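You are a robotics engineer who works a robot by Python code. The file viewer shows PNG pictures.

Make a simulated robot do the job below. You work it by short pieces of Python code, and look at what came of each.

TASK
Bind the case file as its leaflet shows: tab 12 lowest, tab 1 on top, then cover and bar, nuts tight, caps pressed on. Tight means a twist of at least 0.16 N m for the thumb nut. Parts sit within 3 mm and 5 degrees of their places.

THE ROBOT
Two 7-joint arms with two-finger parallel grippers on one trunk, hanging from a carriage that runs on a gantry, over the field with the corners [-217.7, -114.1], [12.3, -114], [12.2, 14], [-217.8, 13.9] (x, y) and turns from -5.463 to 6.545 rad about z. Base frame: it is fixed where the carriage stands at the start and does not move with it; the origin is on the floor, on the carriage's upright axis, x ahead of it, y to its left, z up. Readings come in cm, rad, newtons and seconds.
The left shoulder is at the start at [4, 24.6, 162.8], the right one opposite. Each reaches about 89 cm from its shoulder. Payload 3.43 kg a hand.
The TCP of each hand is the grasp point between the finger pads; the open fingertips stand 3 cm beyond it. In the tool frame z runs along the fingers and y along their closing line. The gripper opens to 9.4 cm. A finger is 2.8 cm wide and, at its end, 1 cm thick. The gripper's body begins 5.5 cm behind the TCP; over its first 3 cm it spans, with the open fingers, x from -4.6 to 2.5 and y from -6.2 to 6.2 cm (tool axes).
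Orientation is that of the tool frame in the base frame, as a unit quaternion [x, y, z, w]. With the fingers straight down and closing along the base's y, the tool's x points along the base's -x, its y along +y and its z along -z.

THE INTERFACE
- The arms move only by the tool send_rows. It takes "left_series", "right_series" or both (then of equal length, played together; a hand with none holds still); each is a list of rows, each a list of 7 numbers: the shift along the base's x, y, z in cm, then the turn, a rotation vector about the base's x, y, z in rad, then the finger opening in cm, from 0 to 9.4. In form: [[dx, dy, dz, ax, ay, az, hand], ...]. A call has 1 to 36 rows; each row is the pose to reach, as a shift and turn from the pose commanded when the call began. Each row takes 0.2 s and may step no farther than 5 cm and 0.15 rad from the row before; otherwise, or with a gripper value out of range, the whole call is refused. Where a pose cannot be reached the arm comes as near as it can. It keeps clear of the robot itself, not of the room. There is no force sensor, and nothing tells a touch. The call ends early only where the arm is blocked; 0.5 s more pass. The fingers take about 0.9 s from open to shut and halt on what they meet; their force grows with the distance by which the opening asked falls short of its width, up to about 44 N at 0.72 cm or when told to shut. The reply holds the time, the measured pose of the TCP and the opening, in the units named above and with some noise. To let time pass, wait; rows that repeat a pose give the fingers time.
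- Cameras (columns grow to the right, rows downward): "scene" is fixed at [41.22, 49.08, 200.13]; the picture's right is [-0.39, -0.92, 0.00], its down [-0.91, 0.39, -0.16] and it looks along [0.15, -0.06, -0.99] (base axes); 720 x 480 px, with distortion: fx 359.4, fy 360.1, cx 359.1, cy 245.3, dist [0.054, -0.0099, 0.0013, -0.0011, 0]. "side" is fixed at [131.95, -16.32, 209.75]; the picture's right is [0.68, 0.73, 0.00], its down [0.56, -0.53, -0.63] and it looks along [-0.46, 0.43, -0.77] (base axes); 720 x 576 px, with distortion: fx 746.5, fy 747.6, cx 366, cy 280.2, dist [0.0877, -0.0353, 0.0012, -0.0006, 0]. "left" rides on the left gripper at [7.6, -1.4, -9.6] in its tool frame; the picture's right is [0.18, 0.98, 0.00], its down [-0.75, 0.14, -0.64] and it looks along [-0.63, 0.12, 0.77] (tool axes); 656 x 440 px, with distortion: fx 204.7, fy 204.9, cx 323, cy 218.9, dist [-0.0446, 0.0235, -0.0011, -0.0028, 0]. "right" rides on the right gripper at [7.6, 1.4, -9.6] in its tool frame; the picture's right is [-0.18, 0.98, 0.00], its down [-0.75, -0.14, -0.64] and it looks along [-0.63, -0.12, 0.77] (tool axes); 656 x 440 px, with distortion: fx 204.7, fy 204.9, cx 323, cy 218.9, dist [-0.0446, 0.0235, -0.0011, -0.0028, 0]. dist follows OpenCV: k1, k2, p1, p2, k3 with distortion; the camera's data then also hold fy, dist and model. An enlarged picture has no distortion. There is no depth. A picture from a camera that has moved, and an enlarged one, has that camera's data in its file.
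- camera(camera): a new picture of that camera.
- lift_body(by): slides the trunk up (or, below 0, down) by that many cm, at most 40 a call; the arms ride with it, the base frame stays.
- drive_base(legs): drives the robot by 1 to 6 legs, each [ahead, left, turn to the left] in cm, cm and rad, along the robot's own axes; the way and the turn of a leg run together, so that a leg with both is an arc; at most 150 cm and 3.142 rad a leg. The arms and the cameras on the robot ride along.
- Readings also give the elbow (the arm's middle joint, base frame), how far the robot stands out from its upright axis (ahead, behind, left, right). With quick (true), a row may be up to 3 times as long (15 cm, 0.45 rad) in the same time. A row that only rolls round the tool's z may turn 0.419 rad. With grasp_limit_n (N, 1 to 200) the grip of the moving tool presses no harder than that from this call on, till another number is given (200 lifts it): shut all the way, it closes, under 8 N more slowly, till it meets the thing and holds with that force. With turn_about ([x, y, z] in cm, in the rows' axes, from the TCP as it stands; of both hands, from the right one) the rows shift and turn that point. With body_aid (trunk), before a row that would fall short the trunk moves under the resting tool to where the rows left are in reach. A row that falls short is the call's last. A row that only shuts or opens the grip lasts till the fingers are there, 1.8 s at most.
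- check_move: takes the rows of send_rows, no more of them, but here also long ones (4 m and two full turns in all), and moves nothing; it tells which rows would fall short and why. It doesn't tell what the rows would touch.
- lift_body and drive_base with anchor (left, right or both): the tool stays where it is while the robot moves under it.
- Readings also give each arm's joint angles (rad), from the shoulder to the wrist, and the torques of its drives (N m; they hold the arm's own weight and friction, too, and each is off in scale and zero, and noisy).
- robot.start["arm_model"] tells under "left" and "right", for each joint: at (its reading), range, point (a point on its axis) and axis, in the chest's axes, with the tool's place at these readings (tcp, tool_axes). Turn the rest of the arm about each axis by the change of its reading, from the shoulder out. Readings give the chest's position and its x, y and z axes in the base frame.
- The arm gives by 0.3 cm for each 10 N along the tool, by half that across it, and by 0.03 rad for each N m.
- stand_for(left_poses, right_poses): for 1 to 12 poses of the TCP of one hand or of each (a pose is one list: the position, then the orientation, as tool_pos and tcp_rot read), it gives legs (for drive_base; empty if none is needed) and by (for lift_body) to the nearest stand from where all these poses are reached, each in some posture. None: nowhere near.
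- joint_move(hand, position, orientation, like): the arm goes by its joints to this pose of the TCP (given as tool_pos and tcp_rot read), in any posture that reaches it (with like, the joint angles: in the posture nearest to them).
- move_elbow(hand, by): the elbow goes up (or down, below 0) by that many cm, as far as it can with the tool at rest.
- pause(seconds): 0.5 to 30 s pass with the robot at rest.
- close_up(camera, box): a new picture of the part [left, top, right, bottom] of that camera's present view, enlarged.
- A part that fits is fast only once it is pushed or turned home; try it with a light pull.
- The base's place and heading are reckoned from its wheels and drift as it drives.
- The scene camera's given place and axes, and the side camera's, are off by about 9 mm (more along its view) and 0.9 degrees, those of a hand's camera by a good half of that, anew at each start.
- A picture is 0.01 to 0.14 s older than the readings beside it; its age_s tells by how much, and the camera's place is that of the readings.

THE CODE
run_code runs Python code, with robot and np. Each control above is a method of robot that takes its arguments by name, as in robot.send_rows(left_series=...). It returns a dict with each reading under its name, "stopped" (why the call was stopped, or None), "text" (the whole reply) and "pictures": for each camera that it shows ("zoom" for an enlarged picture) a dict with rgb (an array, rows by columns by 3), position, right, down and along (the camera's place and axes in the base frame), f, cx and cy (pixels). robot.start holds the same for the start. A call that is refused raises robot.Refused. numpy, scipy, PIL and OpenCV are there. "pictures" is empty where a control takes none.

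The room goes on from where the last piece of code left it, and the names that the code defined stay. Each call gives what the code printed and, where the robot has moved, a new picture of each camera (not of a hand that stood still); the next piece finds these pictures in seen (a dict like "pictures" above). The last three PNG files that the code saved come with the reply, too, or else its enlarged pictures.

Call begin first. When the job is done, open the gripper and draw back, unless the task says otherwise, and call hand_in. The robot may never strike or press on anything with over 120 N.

Request:
begin()

```text
The code runs in /workdir/runs/start0.
clock: 0.0
left_tool_pos: [24.72, 30.47, 115.69]
left_tcp_rot: [0.001, 1.0, -0.001, 0.0]
left_width: 9.41
left_joint angles: [-0.536, -0.037, 0.136, 2.265, 0.241, -1.733, -0.374]
left_joint torques: [0.37, 1.96, 0.48, 6.29, -0.13, 0.04, -0.02]
left_elbow: [-10.65, 23.72, 132.48]
right_tool_pos: [38.99, 4.24, 110.82]
right_tcp_rot: [0.001, 1.0, -0.001, 0.002]
right_width: 9.42
right_joint angles: [0.147, -0.108, -0.733, 1.468, 0.209, -1.651, 0.531]
right_joint torques: [13.67, -5.86, 0.34, 8.15, 0.06, -0.14, 0.01]
right_elbow: [11.09, -18.81, 129.86]
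trunk travel left (down, up): [-78.1, 0.0]
robot x, y, heading: [0.1, 0.27, -0.003]
stands out: [44.2, 17.4, 36.6, 30.9]
chest position: [0.03, 0.01, 162.72]
chest axes: [[1.0, 0.0, 0.0], [0.0, 1.0, 0.0], [0.0, 0.0, 1.0]]
at 0 s; pictures: scene, right, left, side
```

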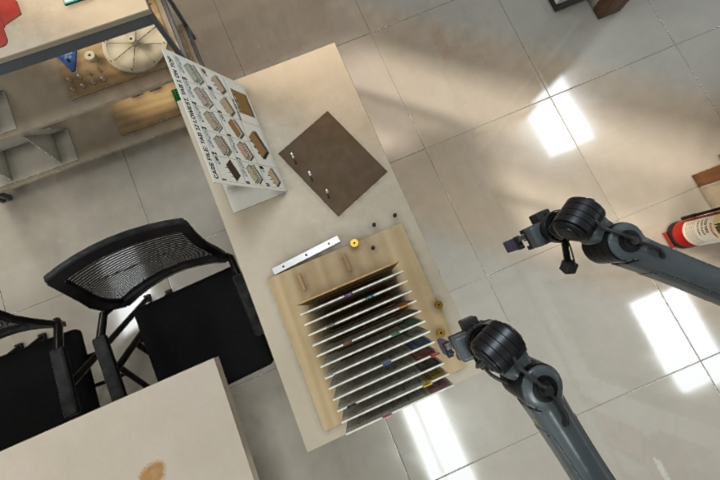

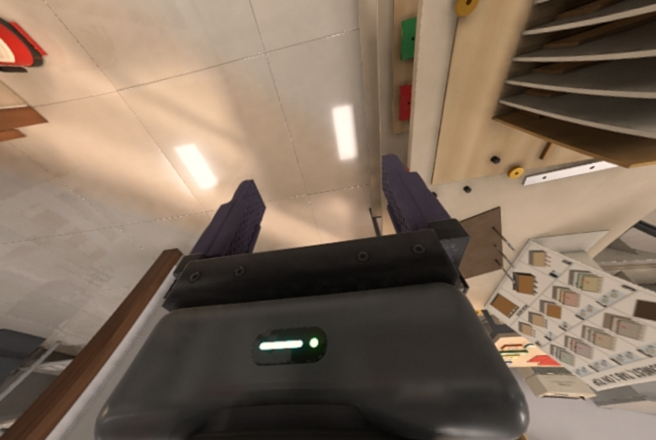

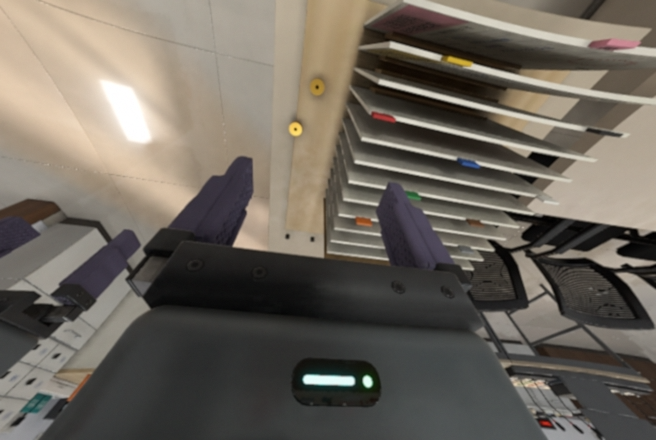

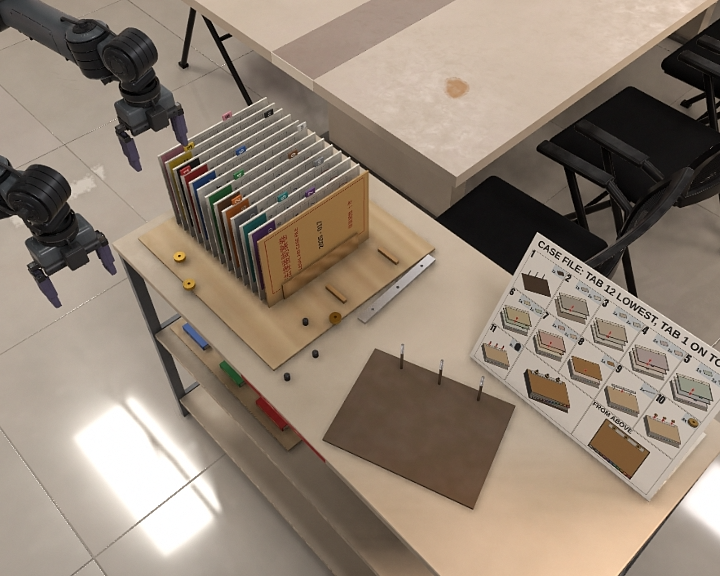

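```python
from PIL import Image
import cv2, json
def save(rgb,name,scale=1):
    im=Image.fromarray(np.asarray(rgb).astype(np.uint8))
    if scale!=1: im=im.resize((int(im.width*scale),int(im.height*scale)),Image.LANCZOS)
    im.save(name)
print({k:v for k,v in robot.start.items() if k not in ('pictures','text')})
r=robot.close_up(camera='side',box=[465,225,720,505]); save(r['pictures']['zoom']['rgb'],'a.png'); print(r['pictures']['zoom']['rgb'].shape, r['text'])
r=robot.close_up(camera='side',box=[140,80,400,320]); save(r['pictures']['zoom']['rgb'],'b.png')
r=robot.close_up(camera='scene',box=[150,40,310,220]); save(r['pictures']['zoom']['rgb'],'c.png')
```

```text
{'stopped': None, 'clock': 0.0, 'left_tool_pos': [24.72, 30.47, 115.69], 'left_tcp_rot': [0.001, 1.0, -0.001, 0.0], 'left_width': 9.41, 'left_joint angles': [-0.536, -0.037, 0.136, 2.265, 0.241, -1.733, -0.374], 'left_joint torques': [0.37, 1.96, 0.48, 6.29, -0.13, 0.04, -0.02], 'left_elbow': [-10.65, 23.72, 132.48], 'right_tool_pos': [38.99, 4.24, 110.82], 'right_tcp_rot': [0.001, 1.0, -0.001, 0.002], 'right_width': 9.42, 'right_joint angles': [0.147, -0.108, -0.733, 1.468, 0.209, -1.651, 0.531], 'right_joint torques': [13.67, -5.86, 0.34, 8.15, 0.06, -0.14, 0.01], 'right_elbow': [11.09, -18.81, 129.86], 'trunk travel left (down, up)': [-78.1, 0.0], 'robot x, y, heading': [0.1, 0.27, -0.003], 'stands out': [44.2, 17.4, 36.6, 30.9], 'chest position': [0.03, 0.01, 162.72], 'chest axes': [[1.0, 0.0, 0.0], [0.0, 1.0, 0.0], [0.0, 0.0, 1.0]], 'arm_model': {'left': {'at': [-0.53669, -0.03683, 0.13683, 2.26509, 0.24051, -1.73329, -0.37385], 'range': [[-1.15192, 2.96706], [-0.40143, 2.56563], [-2.56563, 2.56563], [0.03491, 2.51327], [-1.46608, 1.46608], [-2.00713, 2.00713], [-3.00197, 3.00197]], 'point': [[4.0, 17.32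, 0.0], [4.0, 24.62, 0.0], [-1.19, 24.24, -8.73], [-10.66, 23.8, -30.69], [17.53, 27.62, -29.33], [24.71, 30.43, -28.07], [24.71, 30.43, -33.57]], 'axis': [[0.0, -1.0, 0.0], [0.8594, 0.0, -0.5113], [0.5109, 0.0367, 0.8588], [0.1359, -0.99, -0.0385], [-0.1505, -0.059, 0.9868], [0.3653, -0.9309, 0.0], [0.0001, 0.0001, 1.0]], 'slides': [False, False, False, False, False, False, False], 'tcp': [24.71, 30.43, -47.07], 'tool_axes': [[-1.0, -0.0001, 0.0001], [-0.0001, 1.0, -0.0001], [-0.0001, -0.0001, -1.0]]}, 'right': {'at': [0.14661, -0.10838, -0.73269, 1.46869, 0.20892, -1.65161, 0.53093], 'range': [[-1.15192, 2.96706], [-0.40143, 2.56563], [-2.56563, 2.56563], [0.03491, 2.51327], [-1.46608, 1.46608], [-2.00713, 2.00713], [-3.00197, 3.00197]], 'point': [[4.0, -17.32, 0.0], [4.0, -24.62, 0.0], [5.48, -23.52, -9.99], [11.19, -18.87, -32.75], [32.24, 0.29, -33.63], [38.95, 4.23, -33.0], [38.96, 4.23, -38.5]], 'axis': [[0.0, -1.0, 0.0], [-0.9893, 0.0, -0.1461], [0.1453, 0.1082, -0.9835], [0.6735, -0.739, 0.0181], [0.0706, 0.0399, -0.9967], [0.5062, -0.8624, 0.0014], [0.001, -0.001, -1.0]], 'slides': [False, False, False, False, False, False, False], 'tcp': [38.97, 4.21, -52.0], 'tool_axes': [[-1.0, 0.0001, -0.001], [0.0001, 1.0, -0.001], [0.001, -0.001, -1.0]]}}}
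(579, 720, 3) 2.09 times; it has an f, cx and cy of its own
at 0 s; pictures: a.png, b.png, c.png
```

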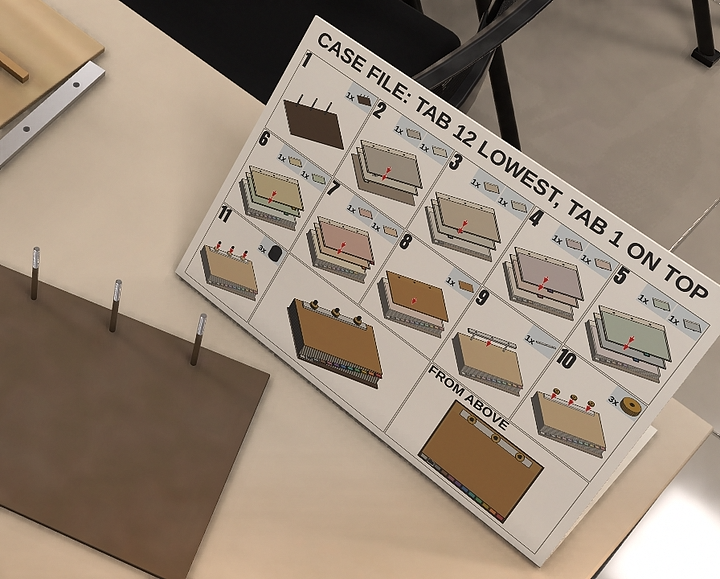

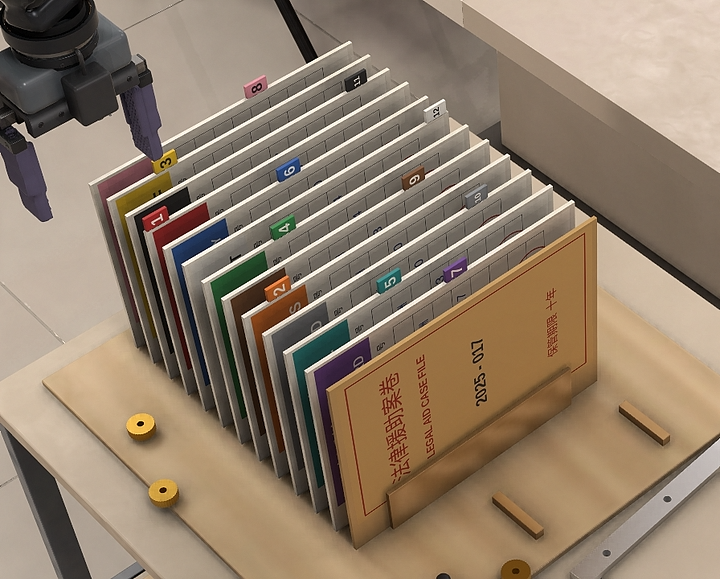

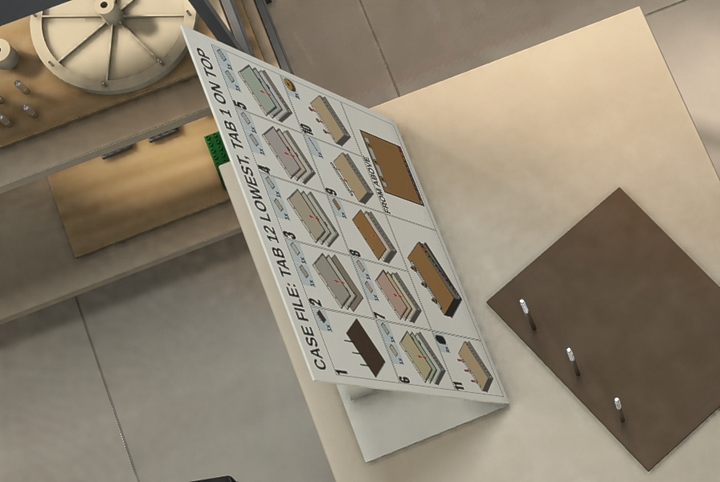

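```python
def zoom(cam,box,name=None):
    r=robot.close_up(camera=cam,box=box); p=r['pictures']['zoom']
    if name: save(p['rgb'],name)
    return p
p=zoom('side',[470,280,600,410],'a.png')
p=zoom('side',[570,360,720,500],'b.png')
p=zoom('side',[520,240,660,370],'c.png')
print({k:v for k,v in p.items() if k!='rgb'})
print({k:v for k,v in robot.start['pictures']['side'].items() if k!='rgb'})
```

```text
{'position': array([131.95, -16.32, 209.75]), 'right': array([0.6844, 0.7291, 0.    ]), 'down': array([ 0.5646, -0.5299, -0.6328]), 'along': array([-0.4614,  0.4331, -0.7743]), 'f': 3342.0, 'cx': -633.7, 'cy': 179.3, 'age_s': 0.043}
{'position': array([131.95, -16.32, 209.75]), 'right': array([0.6844, 0.7291, 0.    ]), 'down': array([ 0.5646, -0.5299, -0.6328]), 'along': array([-0.4614,  0.4331, -0.7743]), 'f': 746.5, 'cx': 366.0, 'cy': 280.2, 'fy': 747.6, 'dist': array([ 0.0877, -0.0353,  0.0012, -0.0006,  0.    ]), 'model': 'radial', 'age_s': 0.043}
at 0 s; pictures: a.png, b.png, c.png
```

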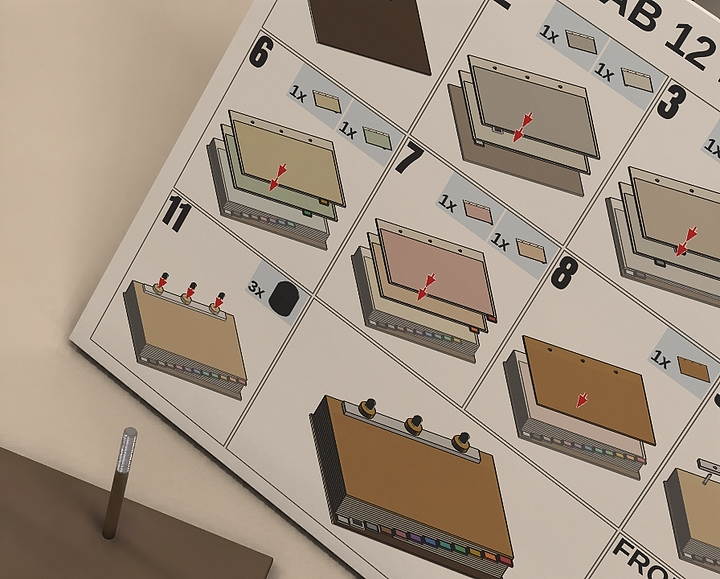

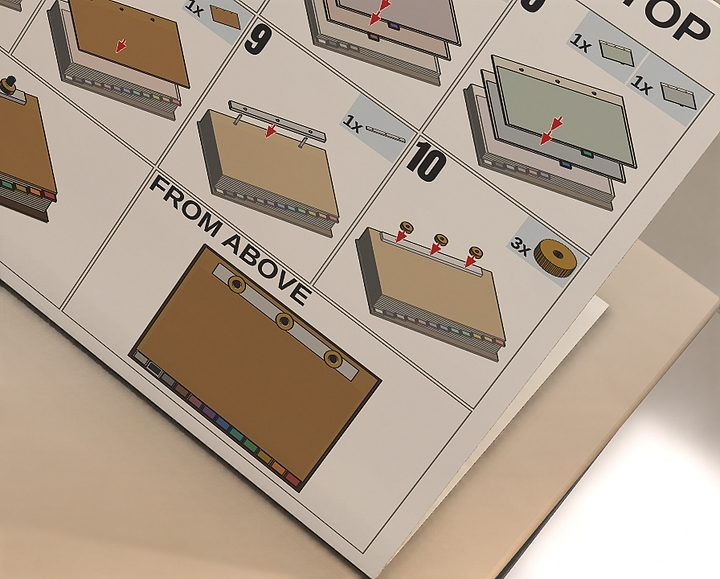

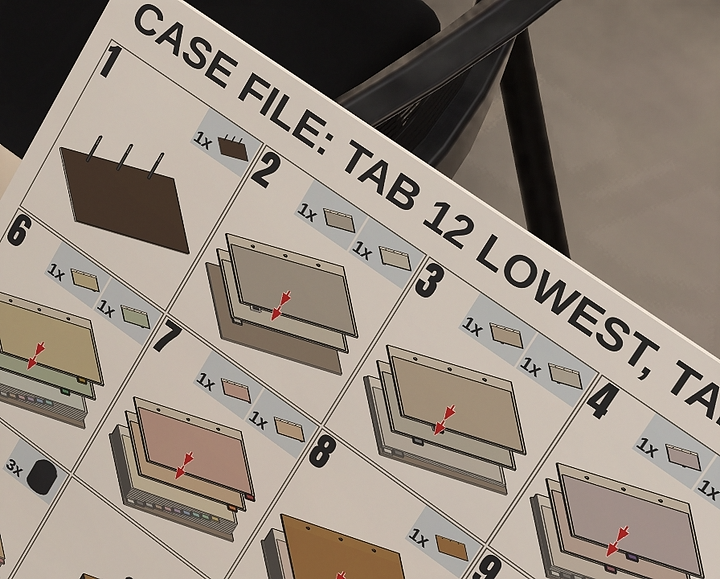

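```python
p=zoom('scene',[260,200,470,450],'a.png')
p=zoom('side',[260,230,450,400],'b.png')
p=zoom('side',[310,330,530,520],'c.png')
```

```text
at 0 s; pictures: a.png, b.png, c.png
```

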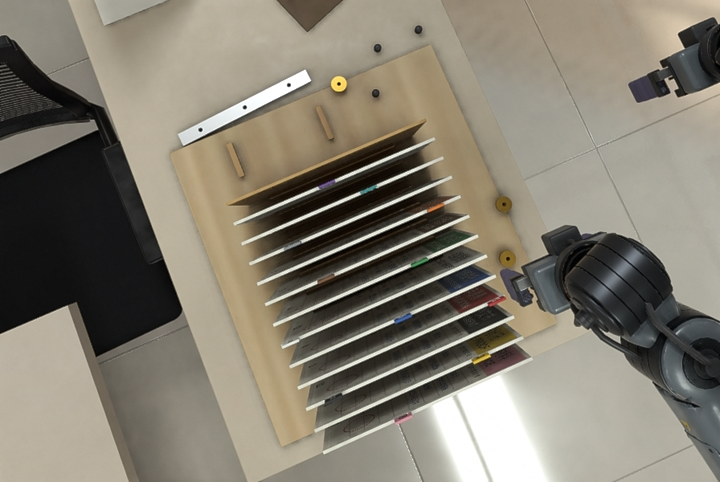

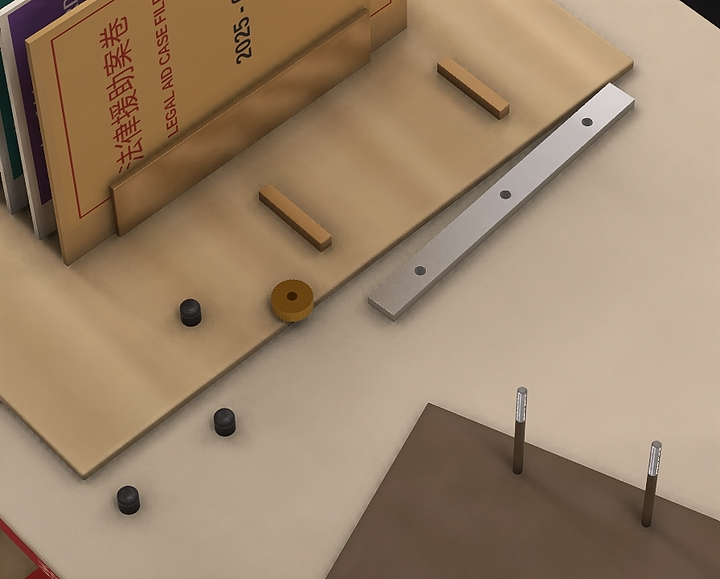

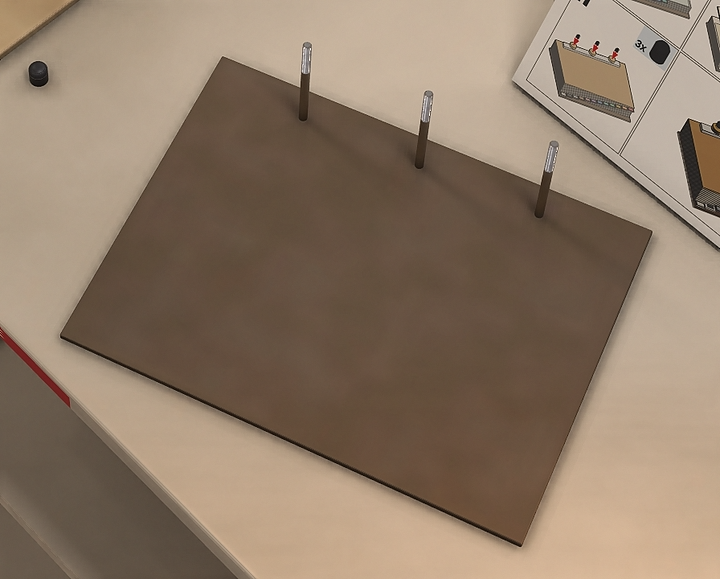

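```python
from scipy.spatial.transform import Rotation as Rot
from scipy.optimize import least_squares
np.set_printoptions(precision=3,suppress=True,linewidth=150)
def Kof(p):
    return np.array([[p['f'],0,p['cx']],[0,p.get('fy',p['f']),p['cy']],[0,0,1.]])
def Rof(p): return np.array([p['right'],p['down'],p['along']],float).T
def ray(p,u,v):
    d=p.get('dist',None)
    if d is not None:
        x=cv2.undistortPointsIter(np.array([[[u,v]]],float),Kof(p),np.array(d,float),None,None,(3,100,1e-9))[0,0]
    else: x=np.array([(u-p['cx'])/p['f'],(v-p['cy'])/p['f']])
    w=Rof(p)@np.array([x[0],x[1],1.]); return np.array(p['position'],float),w/np.linalg.norm(w)
def proj(p,X):
    X=np.atleast_2d(np.array(X,float)); c=(X-p['position'])@Rof(p)
    d=p.get('dist',None)
    uv,_=cv2.projectPoints(c,np.zeros(3),np.zeros(3),Kof(p),None if d is None else np.array(d,float))
    return uv[:,0]
def onz(p,u,v,z):
    o,d=ray(p,u,v); return o+d*(z-o[2])/d[2]
def tri(*obs):
    A=np.zeros((3,3));b=np.zeros(3);rs=[]
    for p,u,v in obs:
        o,d=ray(p,u,v);M=np.eye(3)-np.outer(d,d);A+=M;b+=M@o;rs.append((o,d))
    X=np.linalg.solve(A,b)
    return X,[round(float(np.linalg.norm(np.cross(X-o,d))),2) for o,d in rs]
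S1=zoom('scene',[270,100,400,225],'a.png')
D1=zoom('side',[310,330,530,520])
S2=zoom('scene',[260,200,410,310],'b.png')
D2=zoom('side',[260,230,450,400])
S3=zoom('scene',[260,200,470,450]); D3=zoom('side',[140,80,400,320])
```

```text
at 0 s; pictures: a.png, b.png
```

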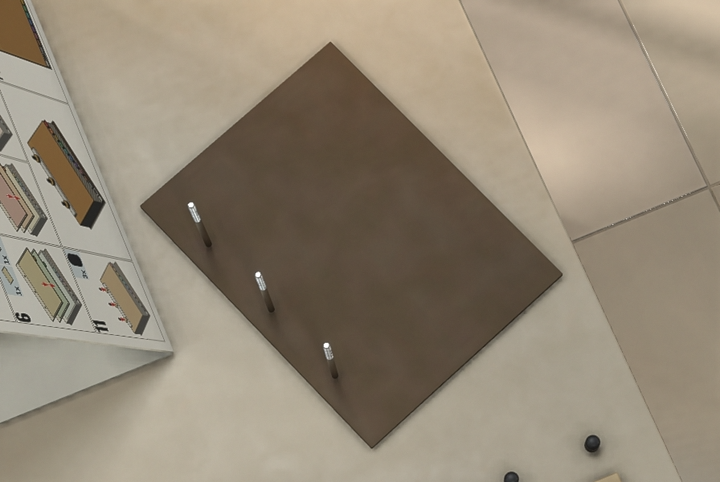

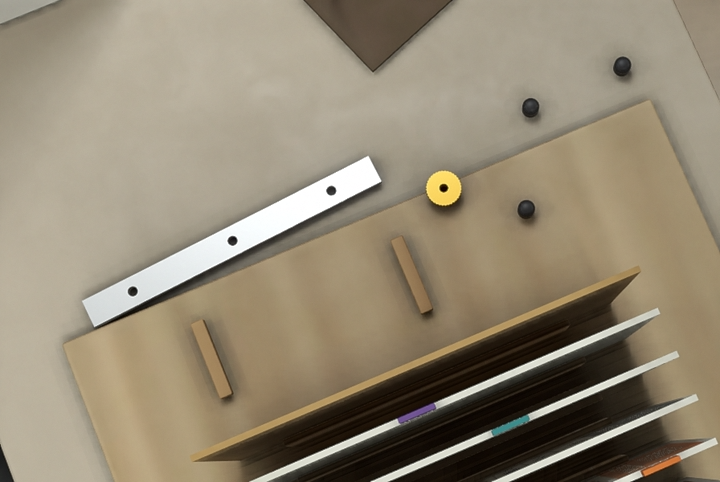

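```python
pts={
'bA':((S1,372,447),(D1,222,57)),'bB':((S1,141,206),(D1,652,231)),'bC':((S1,331,42),(D1,522,543)),'bD':((S1,562,274),(D1,61,336)),
'p1t':((S1,326,345),(D1,307,44)),'p2t':((S1,258,274),(D1,428,93)),'p3t':((S1,191,204),(D1,554,143)),
'p1b':((S1,335,377),(D1,303,119)),'p2b':((S1,271,310),(D1,419,166)),'p3b':((S1,209,245),(D1,539,215)),
'h1':((S2,132,291),(D2,587,122)),'h2':((S2,233,241),(D2,505,195)),'h3':((S2,331,190),(D2,420,270)),
'nut':((S2,443,188),(D2,292,296)),'cap1':((S2,526,209),(D2,191,306)),'cap2':((S2,531,107),(D2,224,415)),'cap3':((S2,622,66),(D2,128,493)),
'tray1':((S2,651,100),(D2,85,474)),'tray2':((S2,64,344),(D2,634,64)),
'covR':((S2,638,269),(D3,329,388)),'covL':((S2,193,458),(D3,595,217)),
'nut2':((S3,504,204),(D3,163,490)),'nut3':((S3,507,258),(D3,140,424)),
'lastR':((S3,531,358),(D3,90,184)),'lastL':((S3,323,453),(D3,350,43)),
}
P={}
for k,v in pts.items():
    P[k],e=tri(*v); print(k,P[k],e)
n=np.linalg.norm
print(n(P['bA']-P['bB']),n(P['bB']-P['bC']),n(P['p1t']-P['p2t']),n(P['p3t']-P['p2t']),n(P['h1']-P['h2']),n(P['covR']-P['covL']))
```

```text
bA [70.514 44.072 82.36 ] [0.15, 0.15]
bB [98.641 54.517 82.752] [0.16, 0.16]
bC [106.557  33.22   82.861] [0.04, 0.04]
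bD [78.504 22.751 82.299] [0.03, 0.03]
p1t [77.618 44.57  90.987] [0.2, 0.2]
p2t [85.306 47.385 91.092] [0.23, 0.23]
p3t [92.995 50.222 91.24 ] [0.22, 0.22]
p1b [77.588 44.634 82.235] [0.15, 0.15]
p2b [85.311 47.473 82.472] [0.19, 0.19]
p3b [92.982 50.304 82.58 ] [0.16, 0.16]
h1 [61.793 66.97  82.615] [0.29, 0.29]
h2 [62.398 58.724 82.519] [0.22, 0.22]
h3 [63.101 50.517 82.657] [0.19, 0.19]
nut [59.779 42.786 83.79 ] [0.16, 0.16]
cap1 [55.973 37.773 83.624] [0.07, 0.07]
cap2 [63.079 34.267 82.998] [0.07, 0.07]
cap3 [63.325 26.642 82.924] [0.04, 0.04]
tray1 [60.21  25.7   82.397] [0.1, 0.1]
tray2 [60.17  73.136 82.245] [0.26, 0.26]
covR [ 47.334  34.789 103.27 ] [0.1, 0.1]
covL [ 47.276  64.072 103.188] [0.27, 0.27]
nut2 [30.983 25.753 83.323] [0.0, 0.0]
nut3 [22.902 28.853 83.148] [0.09, 0.09]
lastR [ 13.007  34.75  102.51 ] [0.08, 0.08]
lastL [ 12.724  64.449 102.204] [0.31, 0.31]
30.00702945286736 22.72030587207005 8.188135949700388 8.196673766563224 8.268871068448608 29.283101150236853
at 0 s; pictures: none, as the robot has not moved
```

```python
import time
sc=robot.start['pictures']['scene']; sd=robot.start['pictures']['side']
for uv in [(335,43),(308,451),(390,162),(450,293),(235,82)]: print(uv,onz(sc,*uv,82.1))
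for uv in [(113,244),(440,576),(325,462)]: print(uv,onz(sd,*uv,82.1))
print('leaflet',tri((sc,286,191),(sd,471,356)),tri((sc,213,181),(sd,539,234)),tri((sc,246,86),(sd,649,499)))
AM=robot.start['arm_model']
def fk(hand,q,full=False):
    m=AM[hand]; R=np.eye(3); t=np.zeros(3); pts=[];axs=[]
    for i in range(7):
        a=np.array(m['axis'][i]);a=a/np.linalg.norm(a);p=np.array(m['point'][i])
        pts.append(R@p+t);axs.append(R@a)
        Ri=cv2.Rodrigues(a*(q[i]-m['at'][i]))[0]
        t=R@(p-Ri@p)+t; R=R@Ri
    X=R@np.array(m['tcp'])+t; T=R@np.array(m['tool_axes']).T
    return (X,T,np.array(pts),np.array(axs)) if full else (X,T)
def Rz(a): return Rot.from_rotvec([0,0,a]).as_matrix()
def RV(v): return Rot.from_rotvec(v).as_matrix()
def ik(hand,X,T,stand,q0,iters=60,marg=0.05):
    x,y,h,z=stand
    Xc=Rz(h).T@(np.array(X)-[x,y,z]);Tc=Rz(h).T@T
    rg=np.array(AM[hand]['range']);q=np.array(q0,float)
    for i in range(iters):
        Xf,Tf,pts,axs=fk(hand,q,True)
        e=np.r_[(Xc-Xf)/30,cv2.Rodrigues(Tc@Tf.T)[0][:,0]]
        if np.linalg.norm(e)<1e-4:break
        J=np.r_[np.cross(axs,Xf-pts).T/30,axs.T]
        for k in range(3):
            dq=J.T@np.linalg.solve(J@J.T+1e-3*np.eye(6),e)
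            bad=((q<=rg[:,0]+marg+1e-9)&(dq<0))|((q>=rg[:,1]-marg-1e-9)&(dq>0))
            if not bad.any():break
            J[:,bad]=0
        s=np.abs(dq).max(); q=np.clip(q+dq*min(1,0.4/max(s,1e-9)),rg[:,0]+marg,rg[:,1]-marg)
    return q,np.linalg.norm(e)
def frame(z,y):
    z=np.array(z,float);z/=np.linalg.norm(z);y=np.array(y,float);y-=z*(y@z);y/=np.linalg.norm(y)
    return np.array([np.cross(y,z),y,z]).T
def quat(T): return Rot.from_matrix(T).as_quat().tolist()
th=np.radians(20.3); eu=np.array([np.cos(th),np.sin(th),0]); ev=np.array([-np.sin(th),np.cos(th),0]); ez=np.array([0,0,1.])
mid=P['p2b']-ev*18
for s in (1,-1):
    poses=[list(np.array([x,49.5,z]))+quat(frame([0,0,-1],[s,0,0])) for x in (13,47.3) for z in (102,127)]
    pl=[list([mid[0],mid[1],z])+quat(frame(ev,[0,0,s])) for z in (86,95)]
    for hand in ('left','right'):
        for nm,pp in (('all',poses+pl),('place',pl)):
            try:
                r=robot.stand_for(**{hand+'_poses':[[float(a) for a in p] for p in pp]}); print(s,hand,nm,r['text'])
            except Exception as e: print(s,hand,e)
```

```text
(335, 43) [129.947  20.709  82.1  ]
(308, 451) [ 7.461 80.029 82.1  ]
(390, 162) [81.295 20.442 82.1  ]
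(450, 293) [32.815 20.594 82.1  ]
(235, 82) [129.559  59.055  82.1  ]
(113, 244) [ 8.709 20.394 82.1  ]
(440, 576) [110.167  20.908  82.1  ]
(325, 462) [82.074 20.196 82.1  ]
leaflet (array([85.298, 56.946, 82.641]), [0.22, 0.22]) (array([ 85.418,  71.612, 108.318]), [0.43, 0.43]) (array([125.932,  56.24 ,  83.562]), [0.37, 0.37])
1 left all legs: None
by: None
1 left place legs: [[12.23, -0.01, 0.0], [0.0, 0.0, -1.047]]
by: -70.0
1 right all legs: [[12.22, 7.49, 0.0], [0.0, 0.0, 1.571]]
by: -60.0
1 right place legs: [[12.22, 7.49, 0.0], [0.0, 0.0, 1.571]]
by: -70.0
-1 left all legs: None
by: None
-1 left place legs: [[12.23, -0.01, 0.0], [0.0, 0.0, -1.047]]
by: -70.0
-1 right all legs: [[12.22, 7.49, 0.0], [0.0, 0.0, 1.571]]
by: -60.0
-1 right place legs: [[12.22, 7.49, 0.0], [0.0, 0.0, 1.571]]
by: -70.0
at 0 s; pictures: scene, side
```

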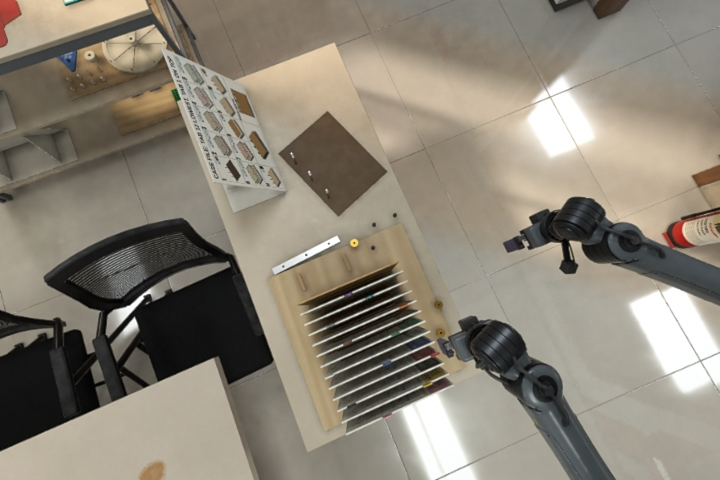

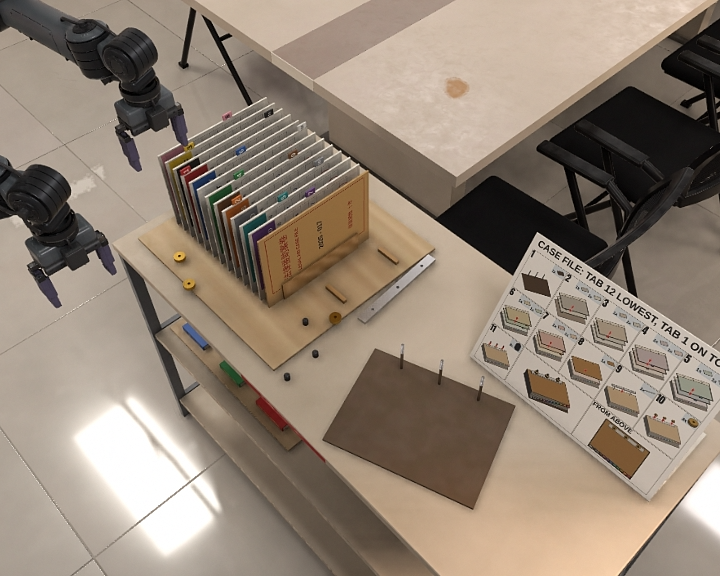

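```python
rng=np.random.default_rng(0)
def margin(hand,q):
    rg=np.array(AM[hand]['range']);return np.minimum(q-rg[:,0],rg[:,1]-q)
def best(hand,X,T,stand,N=14,allsol=False):
    rg=np.array(AM[hand]['range']);out=[]
    for i in range(N):
        q,e=ik(hand,X,T,stand,rng.uniform(rg[:,0],rg[:,1])*0.8,iters=50)
        if e<2e-3: out.append((margin(hand,q)[:6].min(),q))
    out.sort(key=lambda a:-a[0])
    return out if allsol else (out[0] if out else None)
def elbow(hand,q,stand):
    return Rz(stand[2])@fk(hand,q,True)[2][3]+[stand[0],stand[1],stand[3]]
t0=time.time()
for h in (1.2,1.57,1.0):
  for y in (14,5):
    for z in (105,115,125):
        st=(12.2,y,h,z)
        T=frame(ev*np.cos(.1)-ez*np.sin(.1),[0,0,1]); 
        b=best('right',[mid[0],mid[1],87],T,st,N=10)
        print(st,None if b is None else (round(b[0],2),b[1],elbow('right',b[1],st)))
print(time.time()-t0)
```

```text
(12.2, 14, 1.2, 105) (np.float64(0.7), array([-0.331,  1.437, -0.135,  0.957,  0.661,  1.311, -2.908]), array([68.318, -2.097, 99.326]))
(12.2, 14, 1.2, 115) (np.float64(0.57), array([ 0.25 ,  1.284, -0.497,  0.707, -0.525,  1.434,  2.258]), array([ 68.442,   2.21 , 105.017]))
(12.2, 14, 1.2, 125) None
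(12.2, 5, 1.2, 105) (np.float64(0.8), array([ 0.785,  1.372, -1.253,  0.868,  0.633,  1.209, -2.903]), array([69.712, -5.049, 98.911]))
(12.2, 5, 1.2, 115) (np.float64(0.64), array([ 0.574,  1.188, -0.891,  0.677,  0.021,  1.338,  2.751]), array([ 68.568,  -2.164, 103.543]))
(12.2, 5, 1.2, 125) None
(12.2, 14, 1.57, 105) (np.float64(0.37), array([ 1.757,  2.195, -2.073,  1.054,  0.139,  1.453,  2.932]), array([ 65.897,   0.961, 100.276]))
(12.2, 14, 1.57, 115) (np.float64(0.33), array([-0.821,  1.011,  0.493,  0.625,  0.733,  1.629, -2.952]), array([ 66.306,   7.601, 101.57 ]))
(12.2, 14, 1.57, 125) None
(12.2, 5, 1.57, 105) (np.float64(0.14), array([-1.017,  1.309,  1.013,  0.601, -1.329,  1.408,  1.689]), array([ 70.224,   4.542, 100.313]))
(12.2, 5, 1.57, 115) (np.float64(0.49), array([-0.658,  1.23 ,  0.476,  0.566, -0.836,  1.493,  1.97 ]), array([ 69.22 ,   5.052, 105.392]))
(12.2, 5, 1.57, 125) None
(12.2, 14, 1.0, 105) (np.float64(0.69), array([ 1.002,  1.286, -1.286,  0.906,  0.063,  1.315,  2.92 ]), array([67.625, -3.858, 99.059]))
(12.2, 14, 1.0, 115) (np.float64(0.33), array([ 1.03 ,  0.974, -1.318,  0.366, -0.589,  1.547,  2.204]), array([ 67.417,   5.744, 104.575]))
(12.2, 14, 1.0, 125) None
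(12.2, 5, 1.0, 105) (np.float64(0.71), array([ 1.181,  1.081, -1.444,  0.745,  0.068,  1.263,  2.949]), array([68.42 , -5.644, 98.282]))
(12.2, 5, 1.0, 115) None
(12.2, 5, 1.0, 125) None
5.593760013580322
at 0 s; pictures: none, as the robot has not moved
```

```python
R=dict(robot.start)
CMD={}
def meas(hand,r=None):
    r=r or R
    return np.array(r[hand+'_tool_pos'],float),Rot.from_quat(r[hand+'_tcp_rot']).as_matrix()
WID={'left':9.4,'right':9.4}
def sync(hand): CMD[hand]=meas(hand)
sync('left');sync('right')
def upd(r):
    global R
    R=r
    if r.get('stopped'): print('STOPPED:',r['stopped'])
    return r
def rows_to(hand,way,step=3.0,rstep=0.12,hold=0):
    X0,T0=CMD[hand];Xa,Ta,wa=X0,T0,WID[hand];rows=[]
    for w in way:
        X,T,wd=(list(w)+[None,None])[:3]
        X=Xa if X is None else np.array(X,float);T=Ta if T is None else T;wd=wa if wd is None else wd
        rv=Rot.from_matrix(T@Ta.T).as_rotvec()
        n=max(1,int(np.ceil(max(np.linalg.norm(X-Xa)/step,np.linalg.norm(rv)/rstep)-1e-9)))
        for i in range(1,n+1):
            s=i/n; rows.append((Xa+(X-Xa)*s,RV(rv*s)@Ta,wd))
        Xa,Ta,wa=X,T,wd
    return rows+[rows[-1]]*hold
def rel(hand,rows):
    X0,T0=CMD[hand]
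    return [[float(a) for a in np.r_[X-X0,Rot.from_matrix(T@T0.T).as_rotvec(),w]] for X,T,w in rows]
def play(hand,rows,**kw):
    for i in range(0,len(rows),36):
        ch=rows[i:i+36]
        r=upd(robot.send_rows(**{hand+'_series':rel(hand,ch)},**kw))
        CMD[hand]=(ch[-1][0],ch[-1][1]);WID[hand]=ch[-1][2]
        X,T=meas(hand);e=np.linalg.norm(X-CMD[hand][0]);ea=np.linalg.norm(Rot.from_matrix(T@CMD[hand][1].T).as_rotvec())
        if r.get('stopped') or e>1.0 or ea>0.06:
            print('OFF',e,ea,r['text']); sync(hand); raise RuntimeError('move fell short')
    return r
def go(hand,*way,step=3.0,rstep=0.12,hold=0,**kw): return play(hand,rows_to(hand,way,step,rstep,hold),**kw)
def chk(hand,*way,step=4.5,rstep=0.14):
    rows=rows_to(hand,way,step,rstep)
    if len(rows)>36: rows=[rows[int(i)] for i in np.linspace(0,len(rows)-1,36)]
    return robot.check_move(**{hand+'_series':rel(hand,rows)})['text']
def show(hand='right'):
    X,T=meas(hand);print(hand,'pos',X,'cmd',CMD[hand][0],'drot',Rot.from_matrix(T@CMD[hand][1].T).as_rotvec(),'w',R[hand+'_width'],'q',R[hand+'_joint angles'],'elbow',R[hand+'_elbow'],'chest',R['chest position'],'t',R['clock'])
X,T=CMD['right']
w=(np.array([42,-10,128.]),Rz(np.pi/2)@RV([0,0,0])@T)
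print(chk('right',w))
w=(np.array([42,-10,128.]),RV([0,0.6,0])@T)
print(chk('right',w))
r=go('right',w); print(r['text'])
```

```text
right hand would fall short: row 4, 5, 6, 7, 8, 9, 10, 11, 12 (row 4: the arm would meet the robot's body; short by 0.9 cm and 0.07 rad; another posture of the arm reaches the last pose; with body_aid the robot looks for a place from which the rows are in reach)
right hand would fall short: row 3, 4, 5, 6 (row 3: the arm would meet the robot's body; short by 2.8 cm and 0.07 rad; another posture of the arm reaches the last pose; with body_aid the robot looks for a place from which the rows are in reach)
OFF 13.793494843584787 0.36765138489900623 clock: 1.2
left_tool_pos: [24.71, 30.47, 115.68]
left_tcp_rot: [0.001, 1.0, -0.001, 0.0]
left_width: 9.41
left_joint angles: [-0.536, -0.037, 0.138, 2.265, 0.241, -1.733, -0.374]
left_joint torques: [0.2, 2.22, 0.39, 6.41, -0.12, 0.0, 0.02]
left_elbow: [-10.65, 23.72, 132.48]
right_tool_pos: [40.0, -1.33, 117.46]
right_tcp_rot: [0.0, 0.994, 0.001, -0.114]
right_width: 9.42
right_joint angles: [0.18, -0.152, -0.506, 1.576, 0.168, -2.011, 0.37]
right_joint torques: [16.32, -4.9, -0.56, 7.89, 0.0, -0.4, 0.04]
right_elbow: [12.75, -18.03, 130.7]
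right hand out of reach, approached as far as the arm can: row 4 (row 4: joint 6 at its end (1 is at the shoulder); short by 2.6 cm and 0.07 rad)
right joints allow a turn about the tool's z of: [2.618, 0.0]
trunk travel left (down, up): [-78.1, 0.0]
robot x, y, heading: [0.1, 0.27, -0.003]
stands out: [50.1, 17.4, 36.6, 31.2]
chest position: [0.02, 0.01, 162.72]
chest axes: [[1.0, 0.0, -0.0001], [0.0, 1.0, 0.0], [0.0001, 0.0, 1.0]]
Traceback (most recent call last):
  File "code8", line 49, in <module>
    r=go('right',w); print(r['text'])
  File "code8", line 37, in go
    def go(hand,*way,step=3.0,rstep=0.12,hold=0,**kw): return play(hand,rows_to(hand,way,step,rstep,hold),**kw)
                                                              ~~~~^^^^^^^^^^^^^^^^^^^^^^^^^^^^^^^^^^^^^^^^^^^^^
  File "code8", line 35, in play
    print('OFF',e,ea,r['text']); sync(hand); raise RuntimeError('move fell short')
                                             ^^^^^^^^^^^^^^^^^^^^^^^^^^^^^^^^^^^^^
RuntimeError: move fell short
at 1 s; pictures: scene, right, side
```

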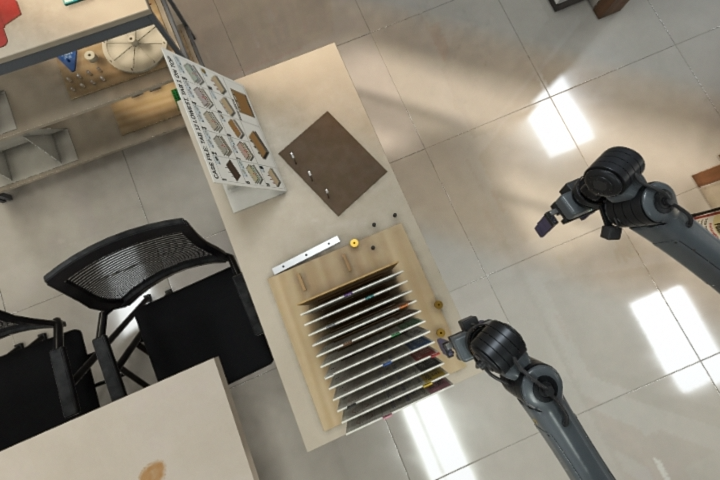

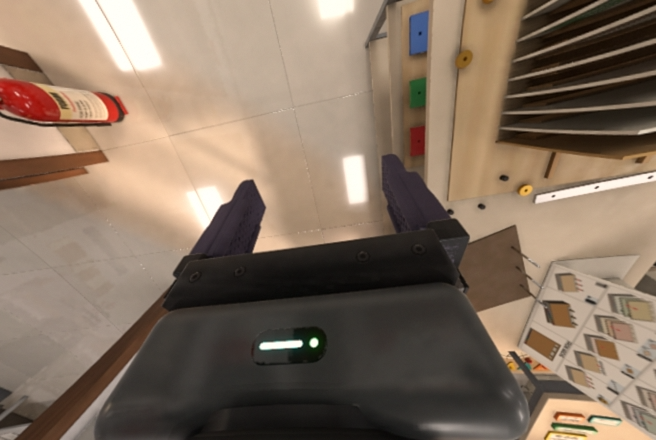

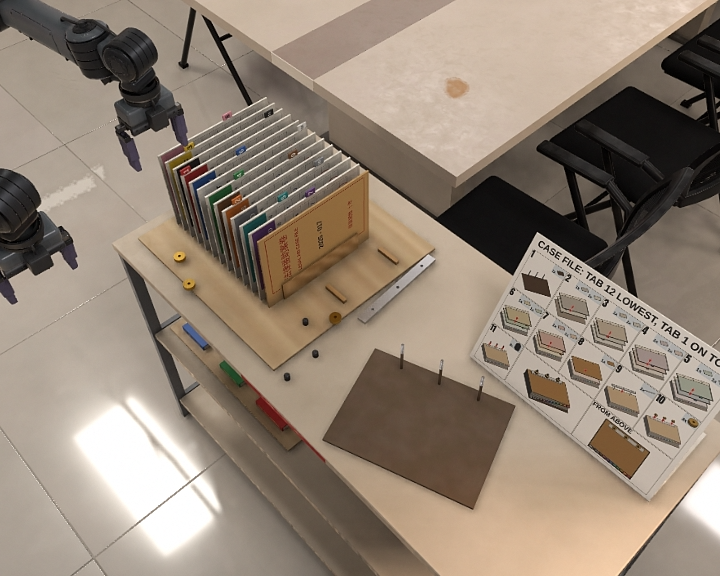

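```python
_play=play
def play(hand,rows,check=True,**kw):
    for i in range(0,len(rows),36):
        ch=rows[i:i+36]
        if check:
            t=robot.check_move(**{hand+'_series':rel(hand,ch)})['text']
            if 'short' in t: print(t); raise RuntimeError('check failed')
        r=_play(hand,ch,**kw)
    return r
def resync():
    sync('left');sync('right')
def lift(by):
    while abs(by)>1e-6:
        b=float(np.clip(by,-40,40)); z0=R['chest position'][2]; r=upd(robot.lift_body(by=b)); by-=b
        if abs(R['chest position'][2]-z0-b)>0.5: print('lift short',r['text']); resync(); raise RuntimeError('lift')
        for h in CMD: CMD[h]=(CMD[h][0]+[0,0,b],CMD[h][1])
DOWN=frame([0,0,-1],[0,1,0])
print(chk('right',([42,-8,116],DOWN)))
print(chk('left',([22,38,118],DOWN)))
go('right',([42,-8,116],DOWN)); go('left',([22,38,118],DOWN))
r=upd(robot.drive_base(legs=[[12.0,7.7,0],[0,0,1.15]])); resync(); print(r['text'])
```

```text
every row is in reach
every row is in reach
clock: 7.3
left_tool_pos: [-13.57, 43.26, 118.03]
left_tcp_rot: [-0.541, 0.841, 0.0, 0.0]
left_width: 9.41
left_joint angles: [-0.48, -0.162, 0.44, 2.306, 0.286, -1.813, -0.742]
left_joint torques: [0.0, 3.23, 0.57, 6.34, -0.2, -0.07, 0.0]
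left_elbow: [-10.24, 8.19, 131.86]
right_tool_pos: [36.64, 42.61, 115.92]
right_tcp_rot: [-0.541, 0.841, -0.002, 0.0]
right_width: 9.42
right_joint angles: [0.089, -0.003, -0.466, 1.733, 0.147, -1.819, 0.323]
right_joint torques: [13.46, -3.24, 1.02, 8.29, 0.02, -0.06, 0.01]
right_elbow: [37.21, 7.03, 129.27]
trunk travel left (down, up): [-78.1, 0.0]
robot x, y, heading: [11.67, 7.73, 1.142]
stands out: [47.0, 16.6, 44.2, 31.1]
chest position: [11.95, 7.69, 162.79]
chest axes: [[0.4141, 0.9102, -0.0001], [-0.9102, 0.4141, 0.0001], [0.0001, 0.0, 1.0]]
at 7 s; pictures: scene, right, left, side
```

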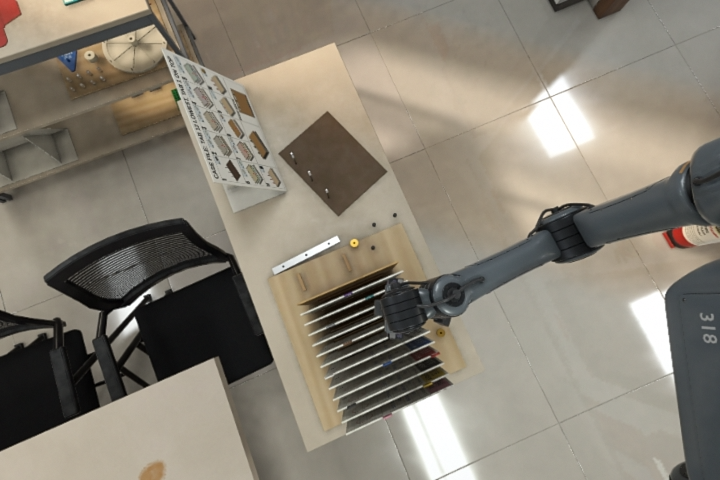

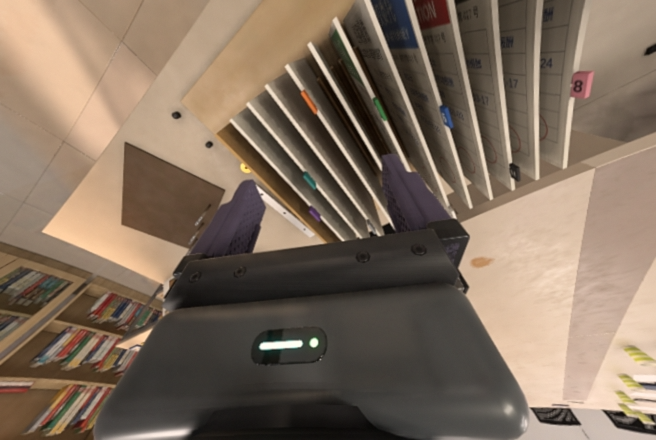

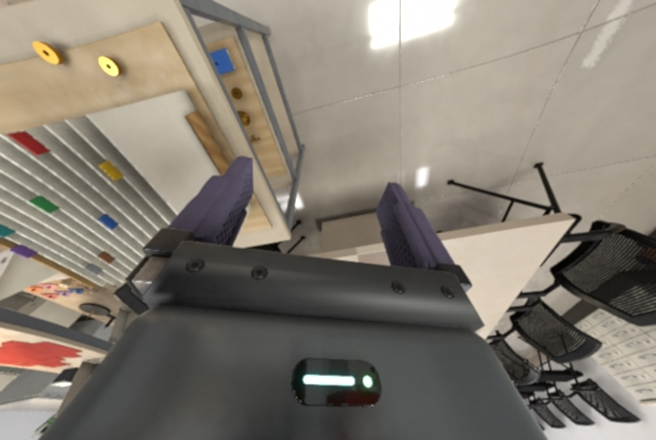

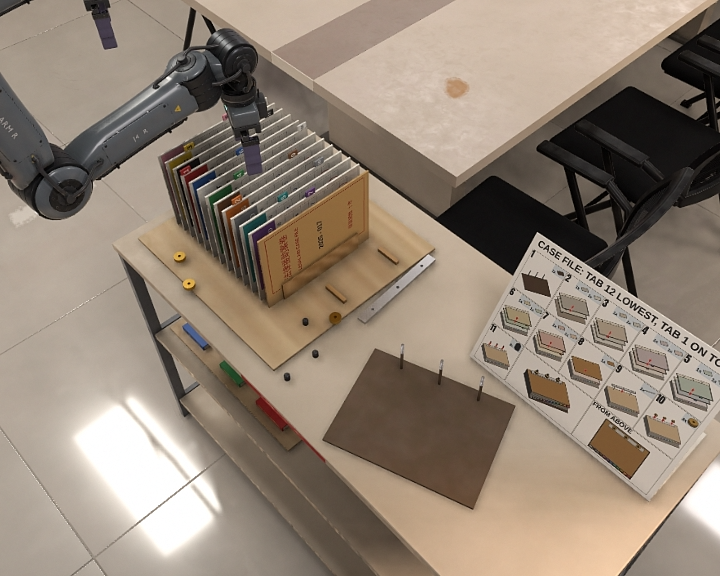

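```python
TG=frame([0,0,-1],[-1,0,0])
go('right',([54,42,116],TG,0.0),hold=3); show()
def zoomat(cam,X,half,name=None):
    p=robot.start['pictures'][cam]; u,v=proj(p,X)[0]; H,W=p['rgb'].shape[:2]
    hw=half;hh=half*H/W
    u=np.clip(u,hw,W-hw);v=np.clip(v,hh,H-hh)
    return zoom(cam,[float(u-hw),float(v-hh),float(u+hw),float(v+hh)],name)
X=meas('right')[0]
a=zoomat('side',X,60,'a.png'); b=zoomat('scene',X,60,'b.png'); c=zoom('right',[200,100,460,300],'c.png')
print(proj(a,X+[0,0,-3]),proj(b,X+[0,0,-3]),a['f'],b['f'])
```

```text
right hand would fall short: row 4, 5, 6, 7, 8, 9 (row 4: the arm would meet the robot's body; short by 2.7 cm and 0.07 rad; another posture of the arm reaches the last pose; with body_aid the robot looks for a place from which the rows are in reach)
Traceback (most recent call last):
  File "code10", line 2, in <module>
    go('right',([54,42,116],TG,0.0),hold=3); show()
    ~~^^^^^^^^^^^^^^^^^^^^^^^^^^^^^^^^^^^^^
  File "code8", line 37, in go
    def go(hand,*way,step=3.0,rstep=0.12,hold=0,**kw): return play(hand,rows_to(hand,way,step,rstep,hold),**kw)
                                                              ~~~~^^^^^^^^^^^^^^^^^^^^^^^^^^^^^^^^^^^^^^^^^^^^^
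  File "code9", line 7, in play
    if 'short' in t: print(t); raise RuntimeError('check failed')
                               ^^^^^^^^^^^^^^^^^^^^^^^^^^^^^^^^^^
RuntimeError: check failed
at 7 s; pictures: scene, side
```

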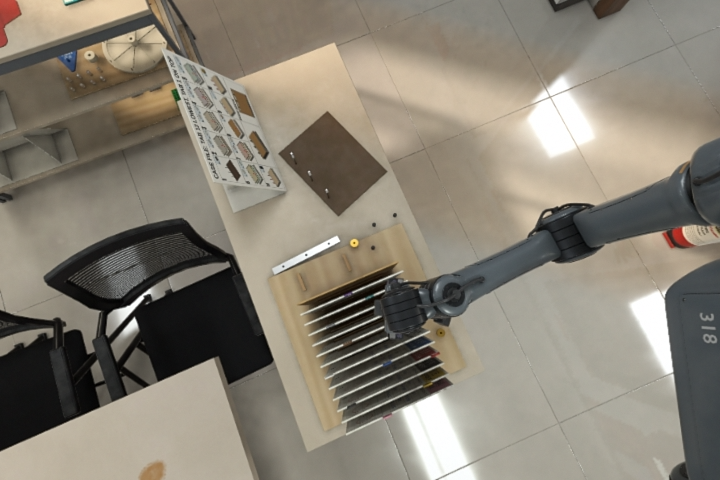

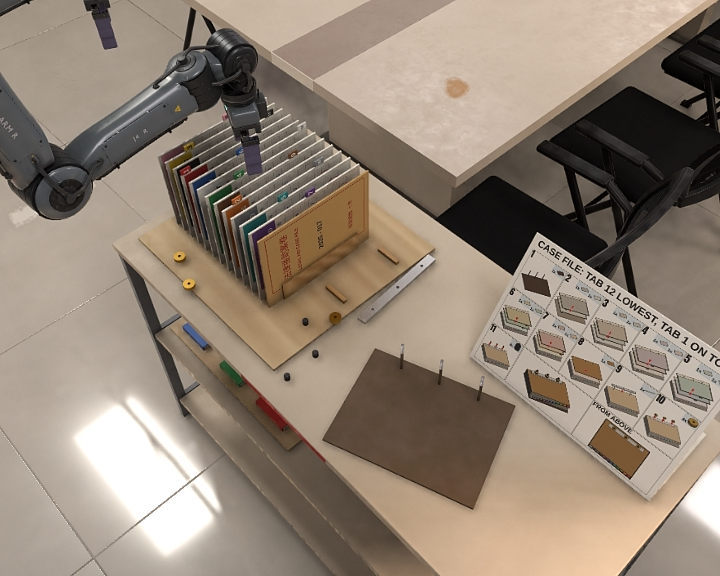

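```python
def stand_now(z=None):
    c=R['chest position'];a=R['chest axes'][0]
    return (c[0],c[1],np.arctan2(a[1],a[0]),c[2] if z is None else z)
def family(hand,X,T,st,N=40):
    s=best(hand,X,T,st,N=N,allsol=True)
    s=sorted(s,key=lambda a:a[1][2]); last=None
    for m,q in s:
        if last is None or np.abs(q-last).max()>0.25:
            print('  ',round(m,2),q,elbow(hand,q,st)); last=q
for x in (13,47.3):
    print('rack',x); family('right',[x,49.5,127],TG,stand_now(162.7))
for z in (105,110):
    print('place',z); family('right',[mid[0],mid[1],87],frame(ev*np.cos(.15)-ez*np.sin(.15),[0,0,-1]),stand_now(z))
```

```text
rack 13
   0.05 [ 1.65  -0.351 -1.974  1.304 -1.172  0.182  2.821] [ 35.704  35.131 163.919]
rack 47.3
   0.4 [ 1.757  0.369 -2.169  1.533 -1.046  0.192  2.306] [ 58.328  26.456 166.979]
   0.2 [ 1.581  0.441 -1.878  1.481 -1.27   0.036  2.189] [ 59.93   25.323 162.074]
place 105
   0.15 [ 1.38   1.003 -1.66   0.183 -1.305  1.647 -1.456] [ 68.943   8.575 100.785]
   0.49 [ 1.054  1.273 -1.644  0.704  0.974  1.227  0.545] [69.265 -1.759 98.409]
   0.78 [ 1.022  1.366 -1.504  0.882  0.573  1.223  0.195] [69.187 -4.514 99.989]
   0.78 [ 0.904  1.396 -1.28   0.945  0.262  1.229 -0.054] [ 69.014  -5.628 100.234]
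   0.05 [ 0.977  0.909 -1.09   0.085  1.293  1.782  0.934] [67.017  8.869 93.318]
   0.78 [ 0.782  1.395 -1.04   0.959 -0.066  1.23  -0.311] [ 68.914  -5.963 100.036]
   0.42 [ 1.044  1.244 -0.997  0.648 -1.05   1.237 -1.138] [69.589 -0.509 99.755]
   0.78 [ 0.751  1.377 -0.917  0.936 -0.322  1.228 -0.512] [68.947 -5.588 99.739]
   0.66 [ 0.88   1.306 -0.886  0.798 -0.803  1.22  -0.909] [69.298 -3.133 99.396]
place 110
   0.44 [ 0.833  1.114 -1.361  0.479  1.     1.362  0.537] [68.061  1.418 98.583]
   0.69 [ 0.823  1.248 -1.341  0.727  0.652  1.279  0.206] [ 68.72   -2.231 101.257]
   0.4 [ 0.831  1.086 -1.339  0.43   1.036  1.392  0.576] [67.861  2.174 98.078]
   0.73 [ 0.807  1.27  -1.297  0.769  0.54   1.273  0.11 ] [ 68.757  -2.873 101.675]
   0.74 [ 0.745  1.304 -1.14   0.84   0.218  1.269 -0.156] [ 68.752  -4.    102.3  ]
   0.07 [ 0.88   0.899 -1.131  0.102  1.101  1.678  0.671] [66.341  8.001 96.194]
   0.74 [ 0.714  1.308 -1.04   0.853  0.005  1.269 -0.329] [ 68.743  -4.216 102.41 ]
   0.6 [ 0.917  1.21  -1.003  0.633 -0.826  1.298 -1.028] [ 69.184  -0.248 102.561]
   0.74 [ 0.709  1.3   -0.969  0.842 -0.196  1.269 -0.49 ] [ 68.771  -4.025 102.395]
   0.65 [ 0.864  1.231 -0.965  0.685 -0.738  1.286 -0.947] [ 69.104  -1.185 102.441]
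   0.74 [ 0.714  1.296 -0.954  0.835 -0.255  1.269 -0.538] [ 68.788  -3.892 102.38 ]
   0.06 [ 1.199  0.786  1.349  0.182  1.112 -1.949  1.801] [ 68.306   9.008 102.741]
   0.07 [ 0.996  0.767  2.155  0.168 -1.11  -1.935 -2.466] [66.581  7.032 96.277]
at 7 s; pictures: none, as the robot has not moved
```

```python
X,T=CMD['right']
go('right',([45,52,113],T),([56,52,111],TG,0.0),hold=3); show()
def zoomat(cam,X,half,name=None):
    p=robot.start['pictures'][cam]; u,v=proj(p,X)[0]; H,W=p['rgb'].shape[:2]
    hw=half;hh=half*H/W
    u=np.clip(u,hw,W-hw);v=np.clip(v,hh,H-hh)
    return zoom(cam,[float(u-hw),float(v-hh),float(u+hw),float(v+hh)],name)
X=meas('right')[0]
a=zoomat('side',X,60,'a.png'); b=zoomat('scene',X,60,'b.png'); c=zoom('right',[200,100,460,300],'c.png')
print(proj(a,X+[0,0,-3]),proj(b,X+[0,0,-3]),a['f'],b['f'])
```

```text
right pos [ 56.    51.93 110.97] cmd [ 56.  52. 111.] drot [ 0.003 -0.    -0.003] w 0.03 q [0.494, -0.009, -0.031, 1.038, -0.183, -1.532, -0.211] elbow [43.03, 18.46, 134.63] chest [11.96, 7.69, 162.79] t 10.5
[[361.129 356.224]] [[365.278 250.762]] 4483.1 2163.9
at 10 s; pictures: scene, right, side, a.png, b.png, c.png
```

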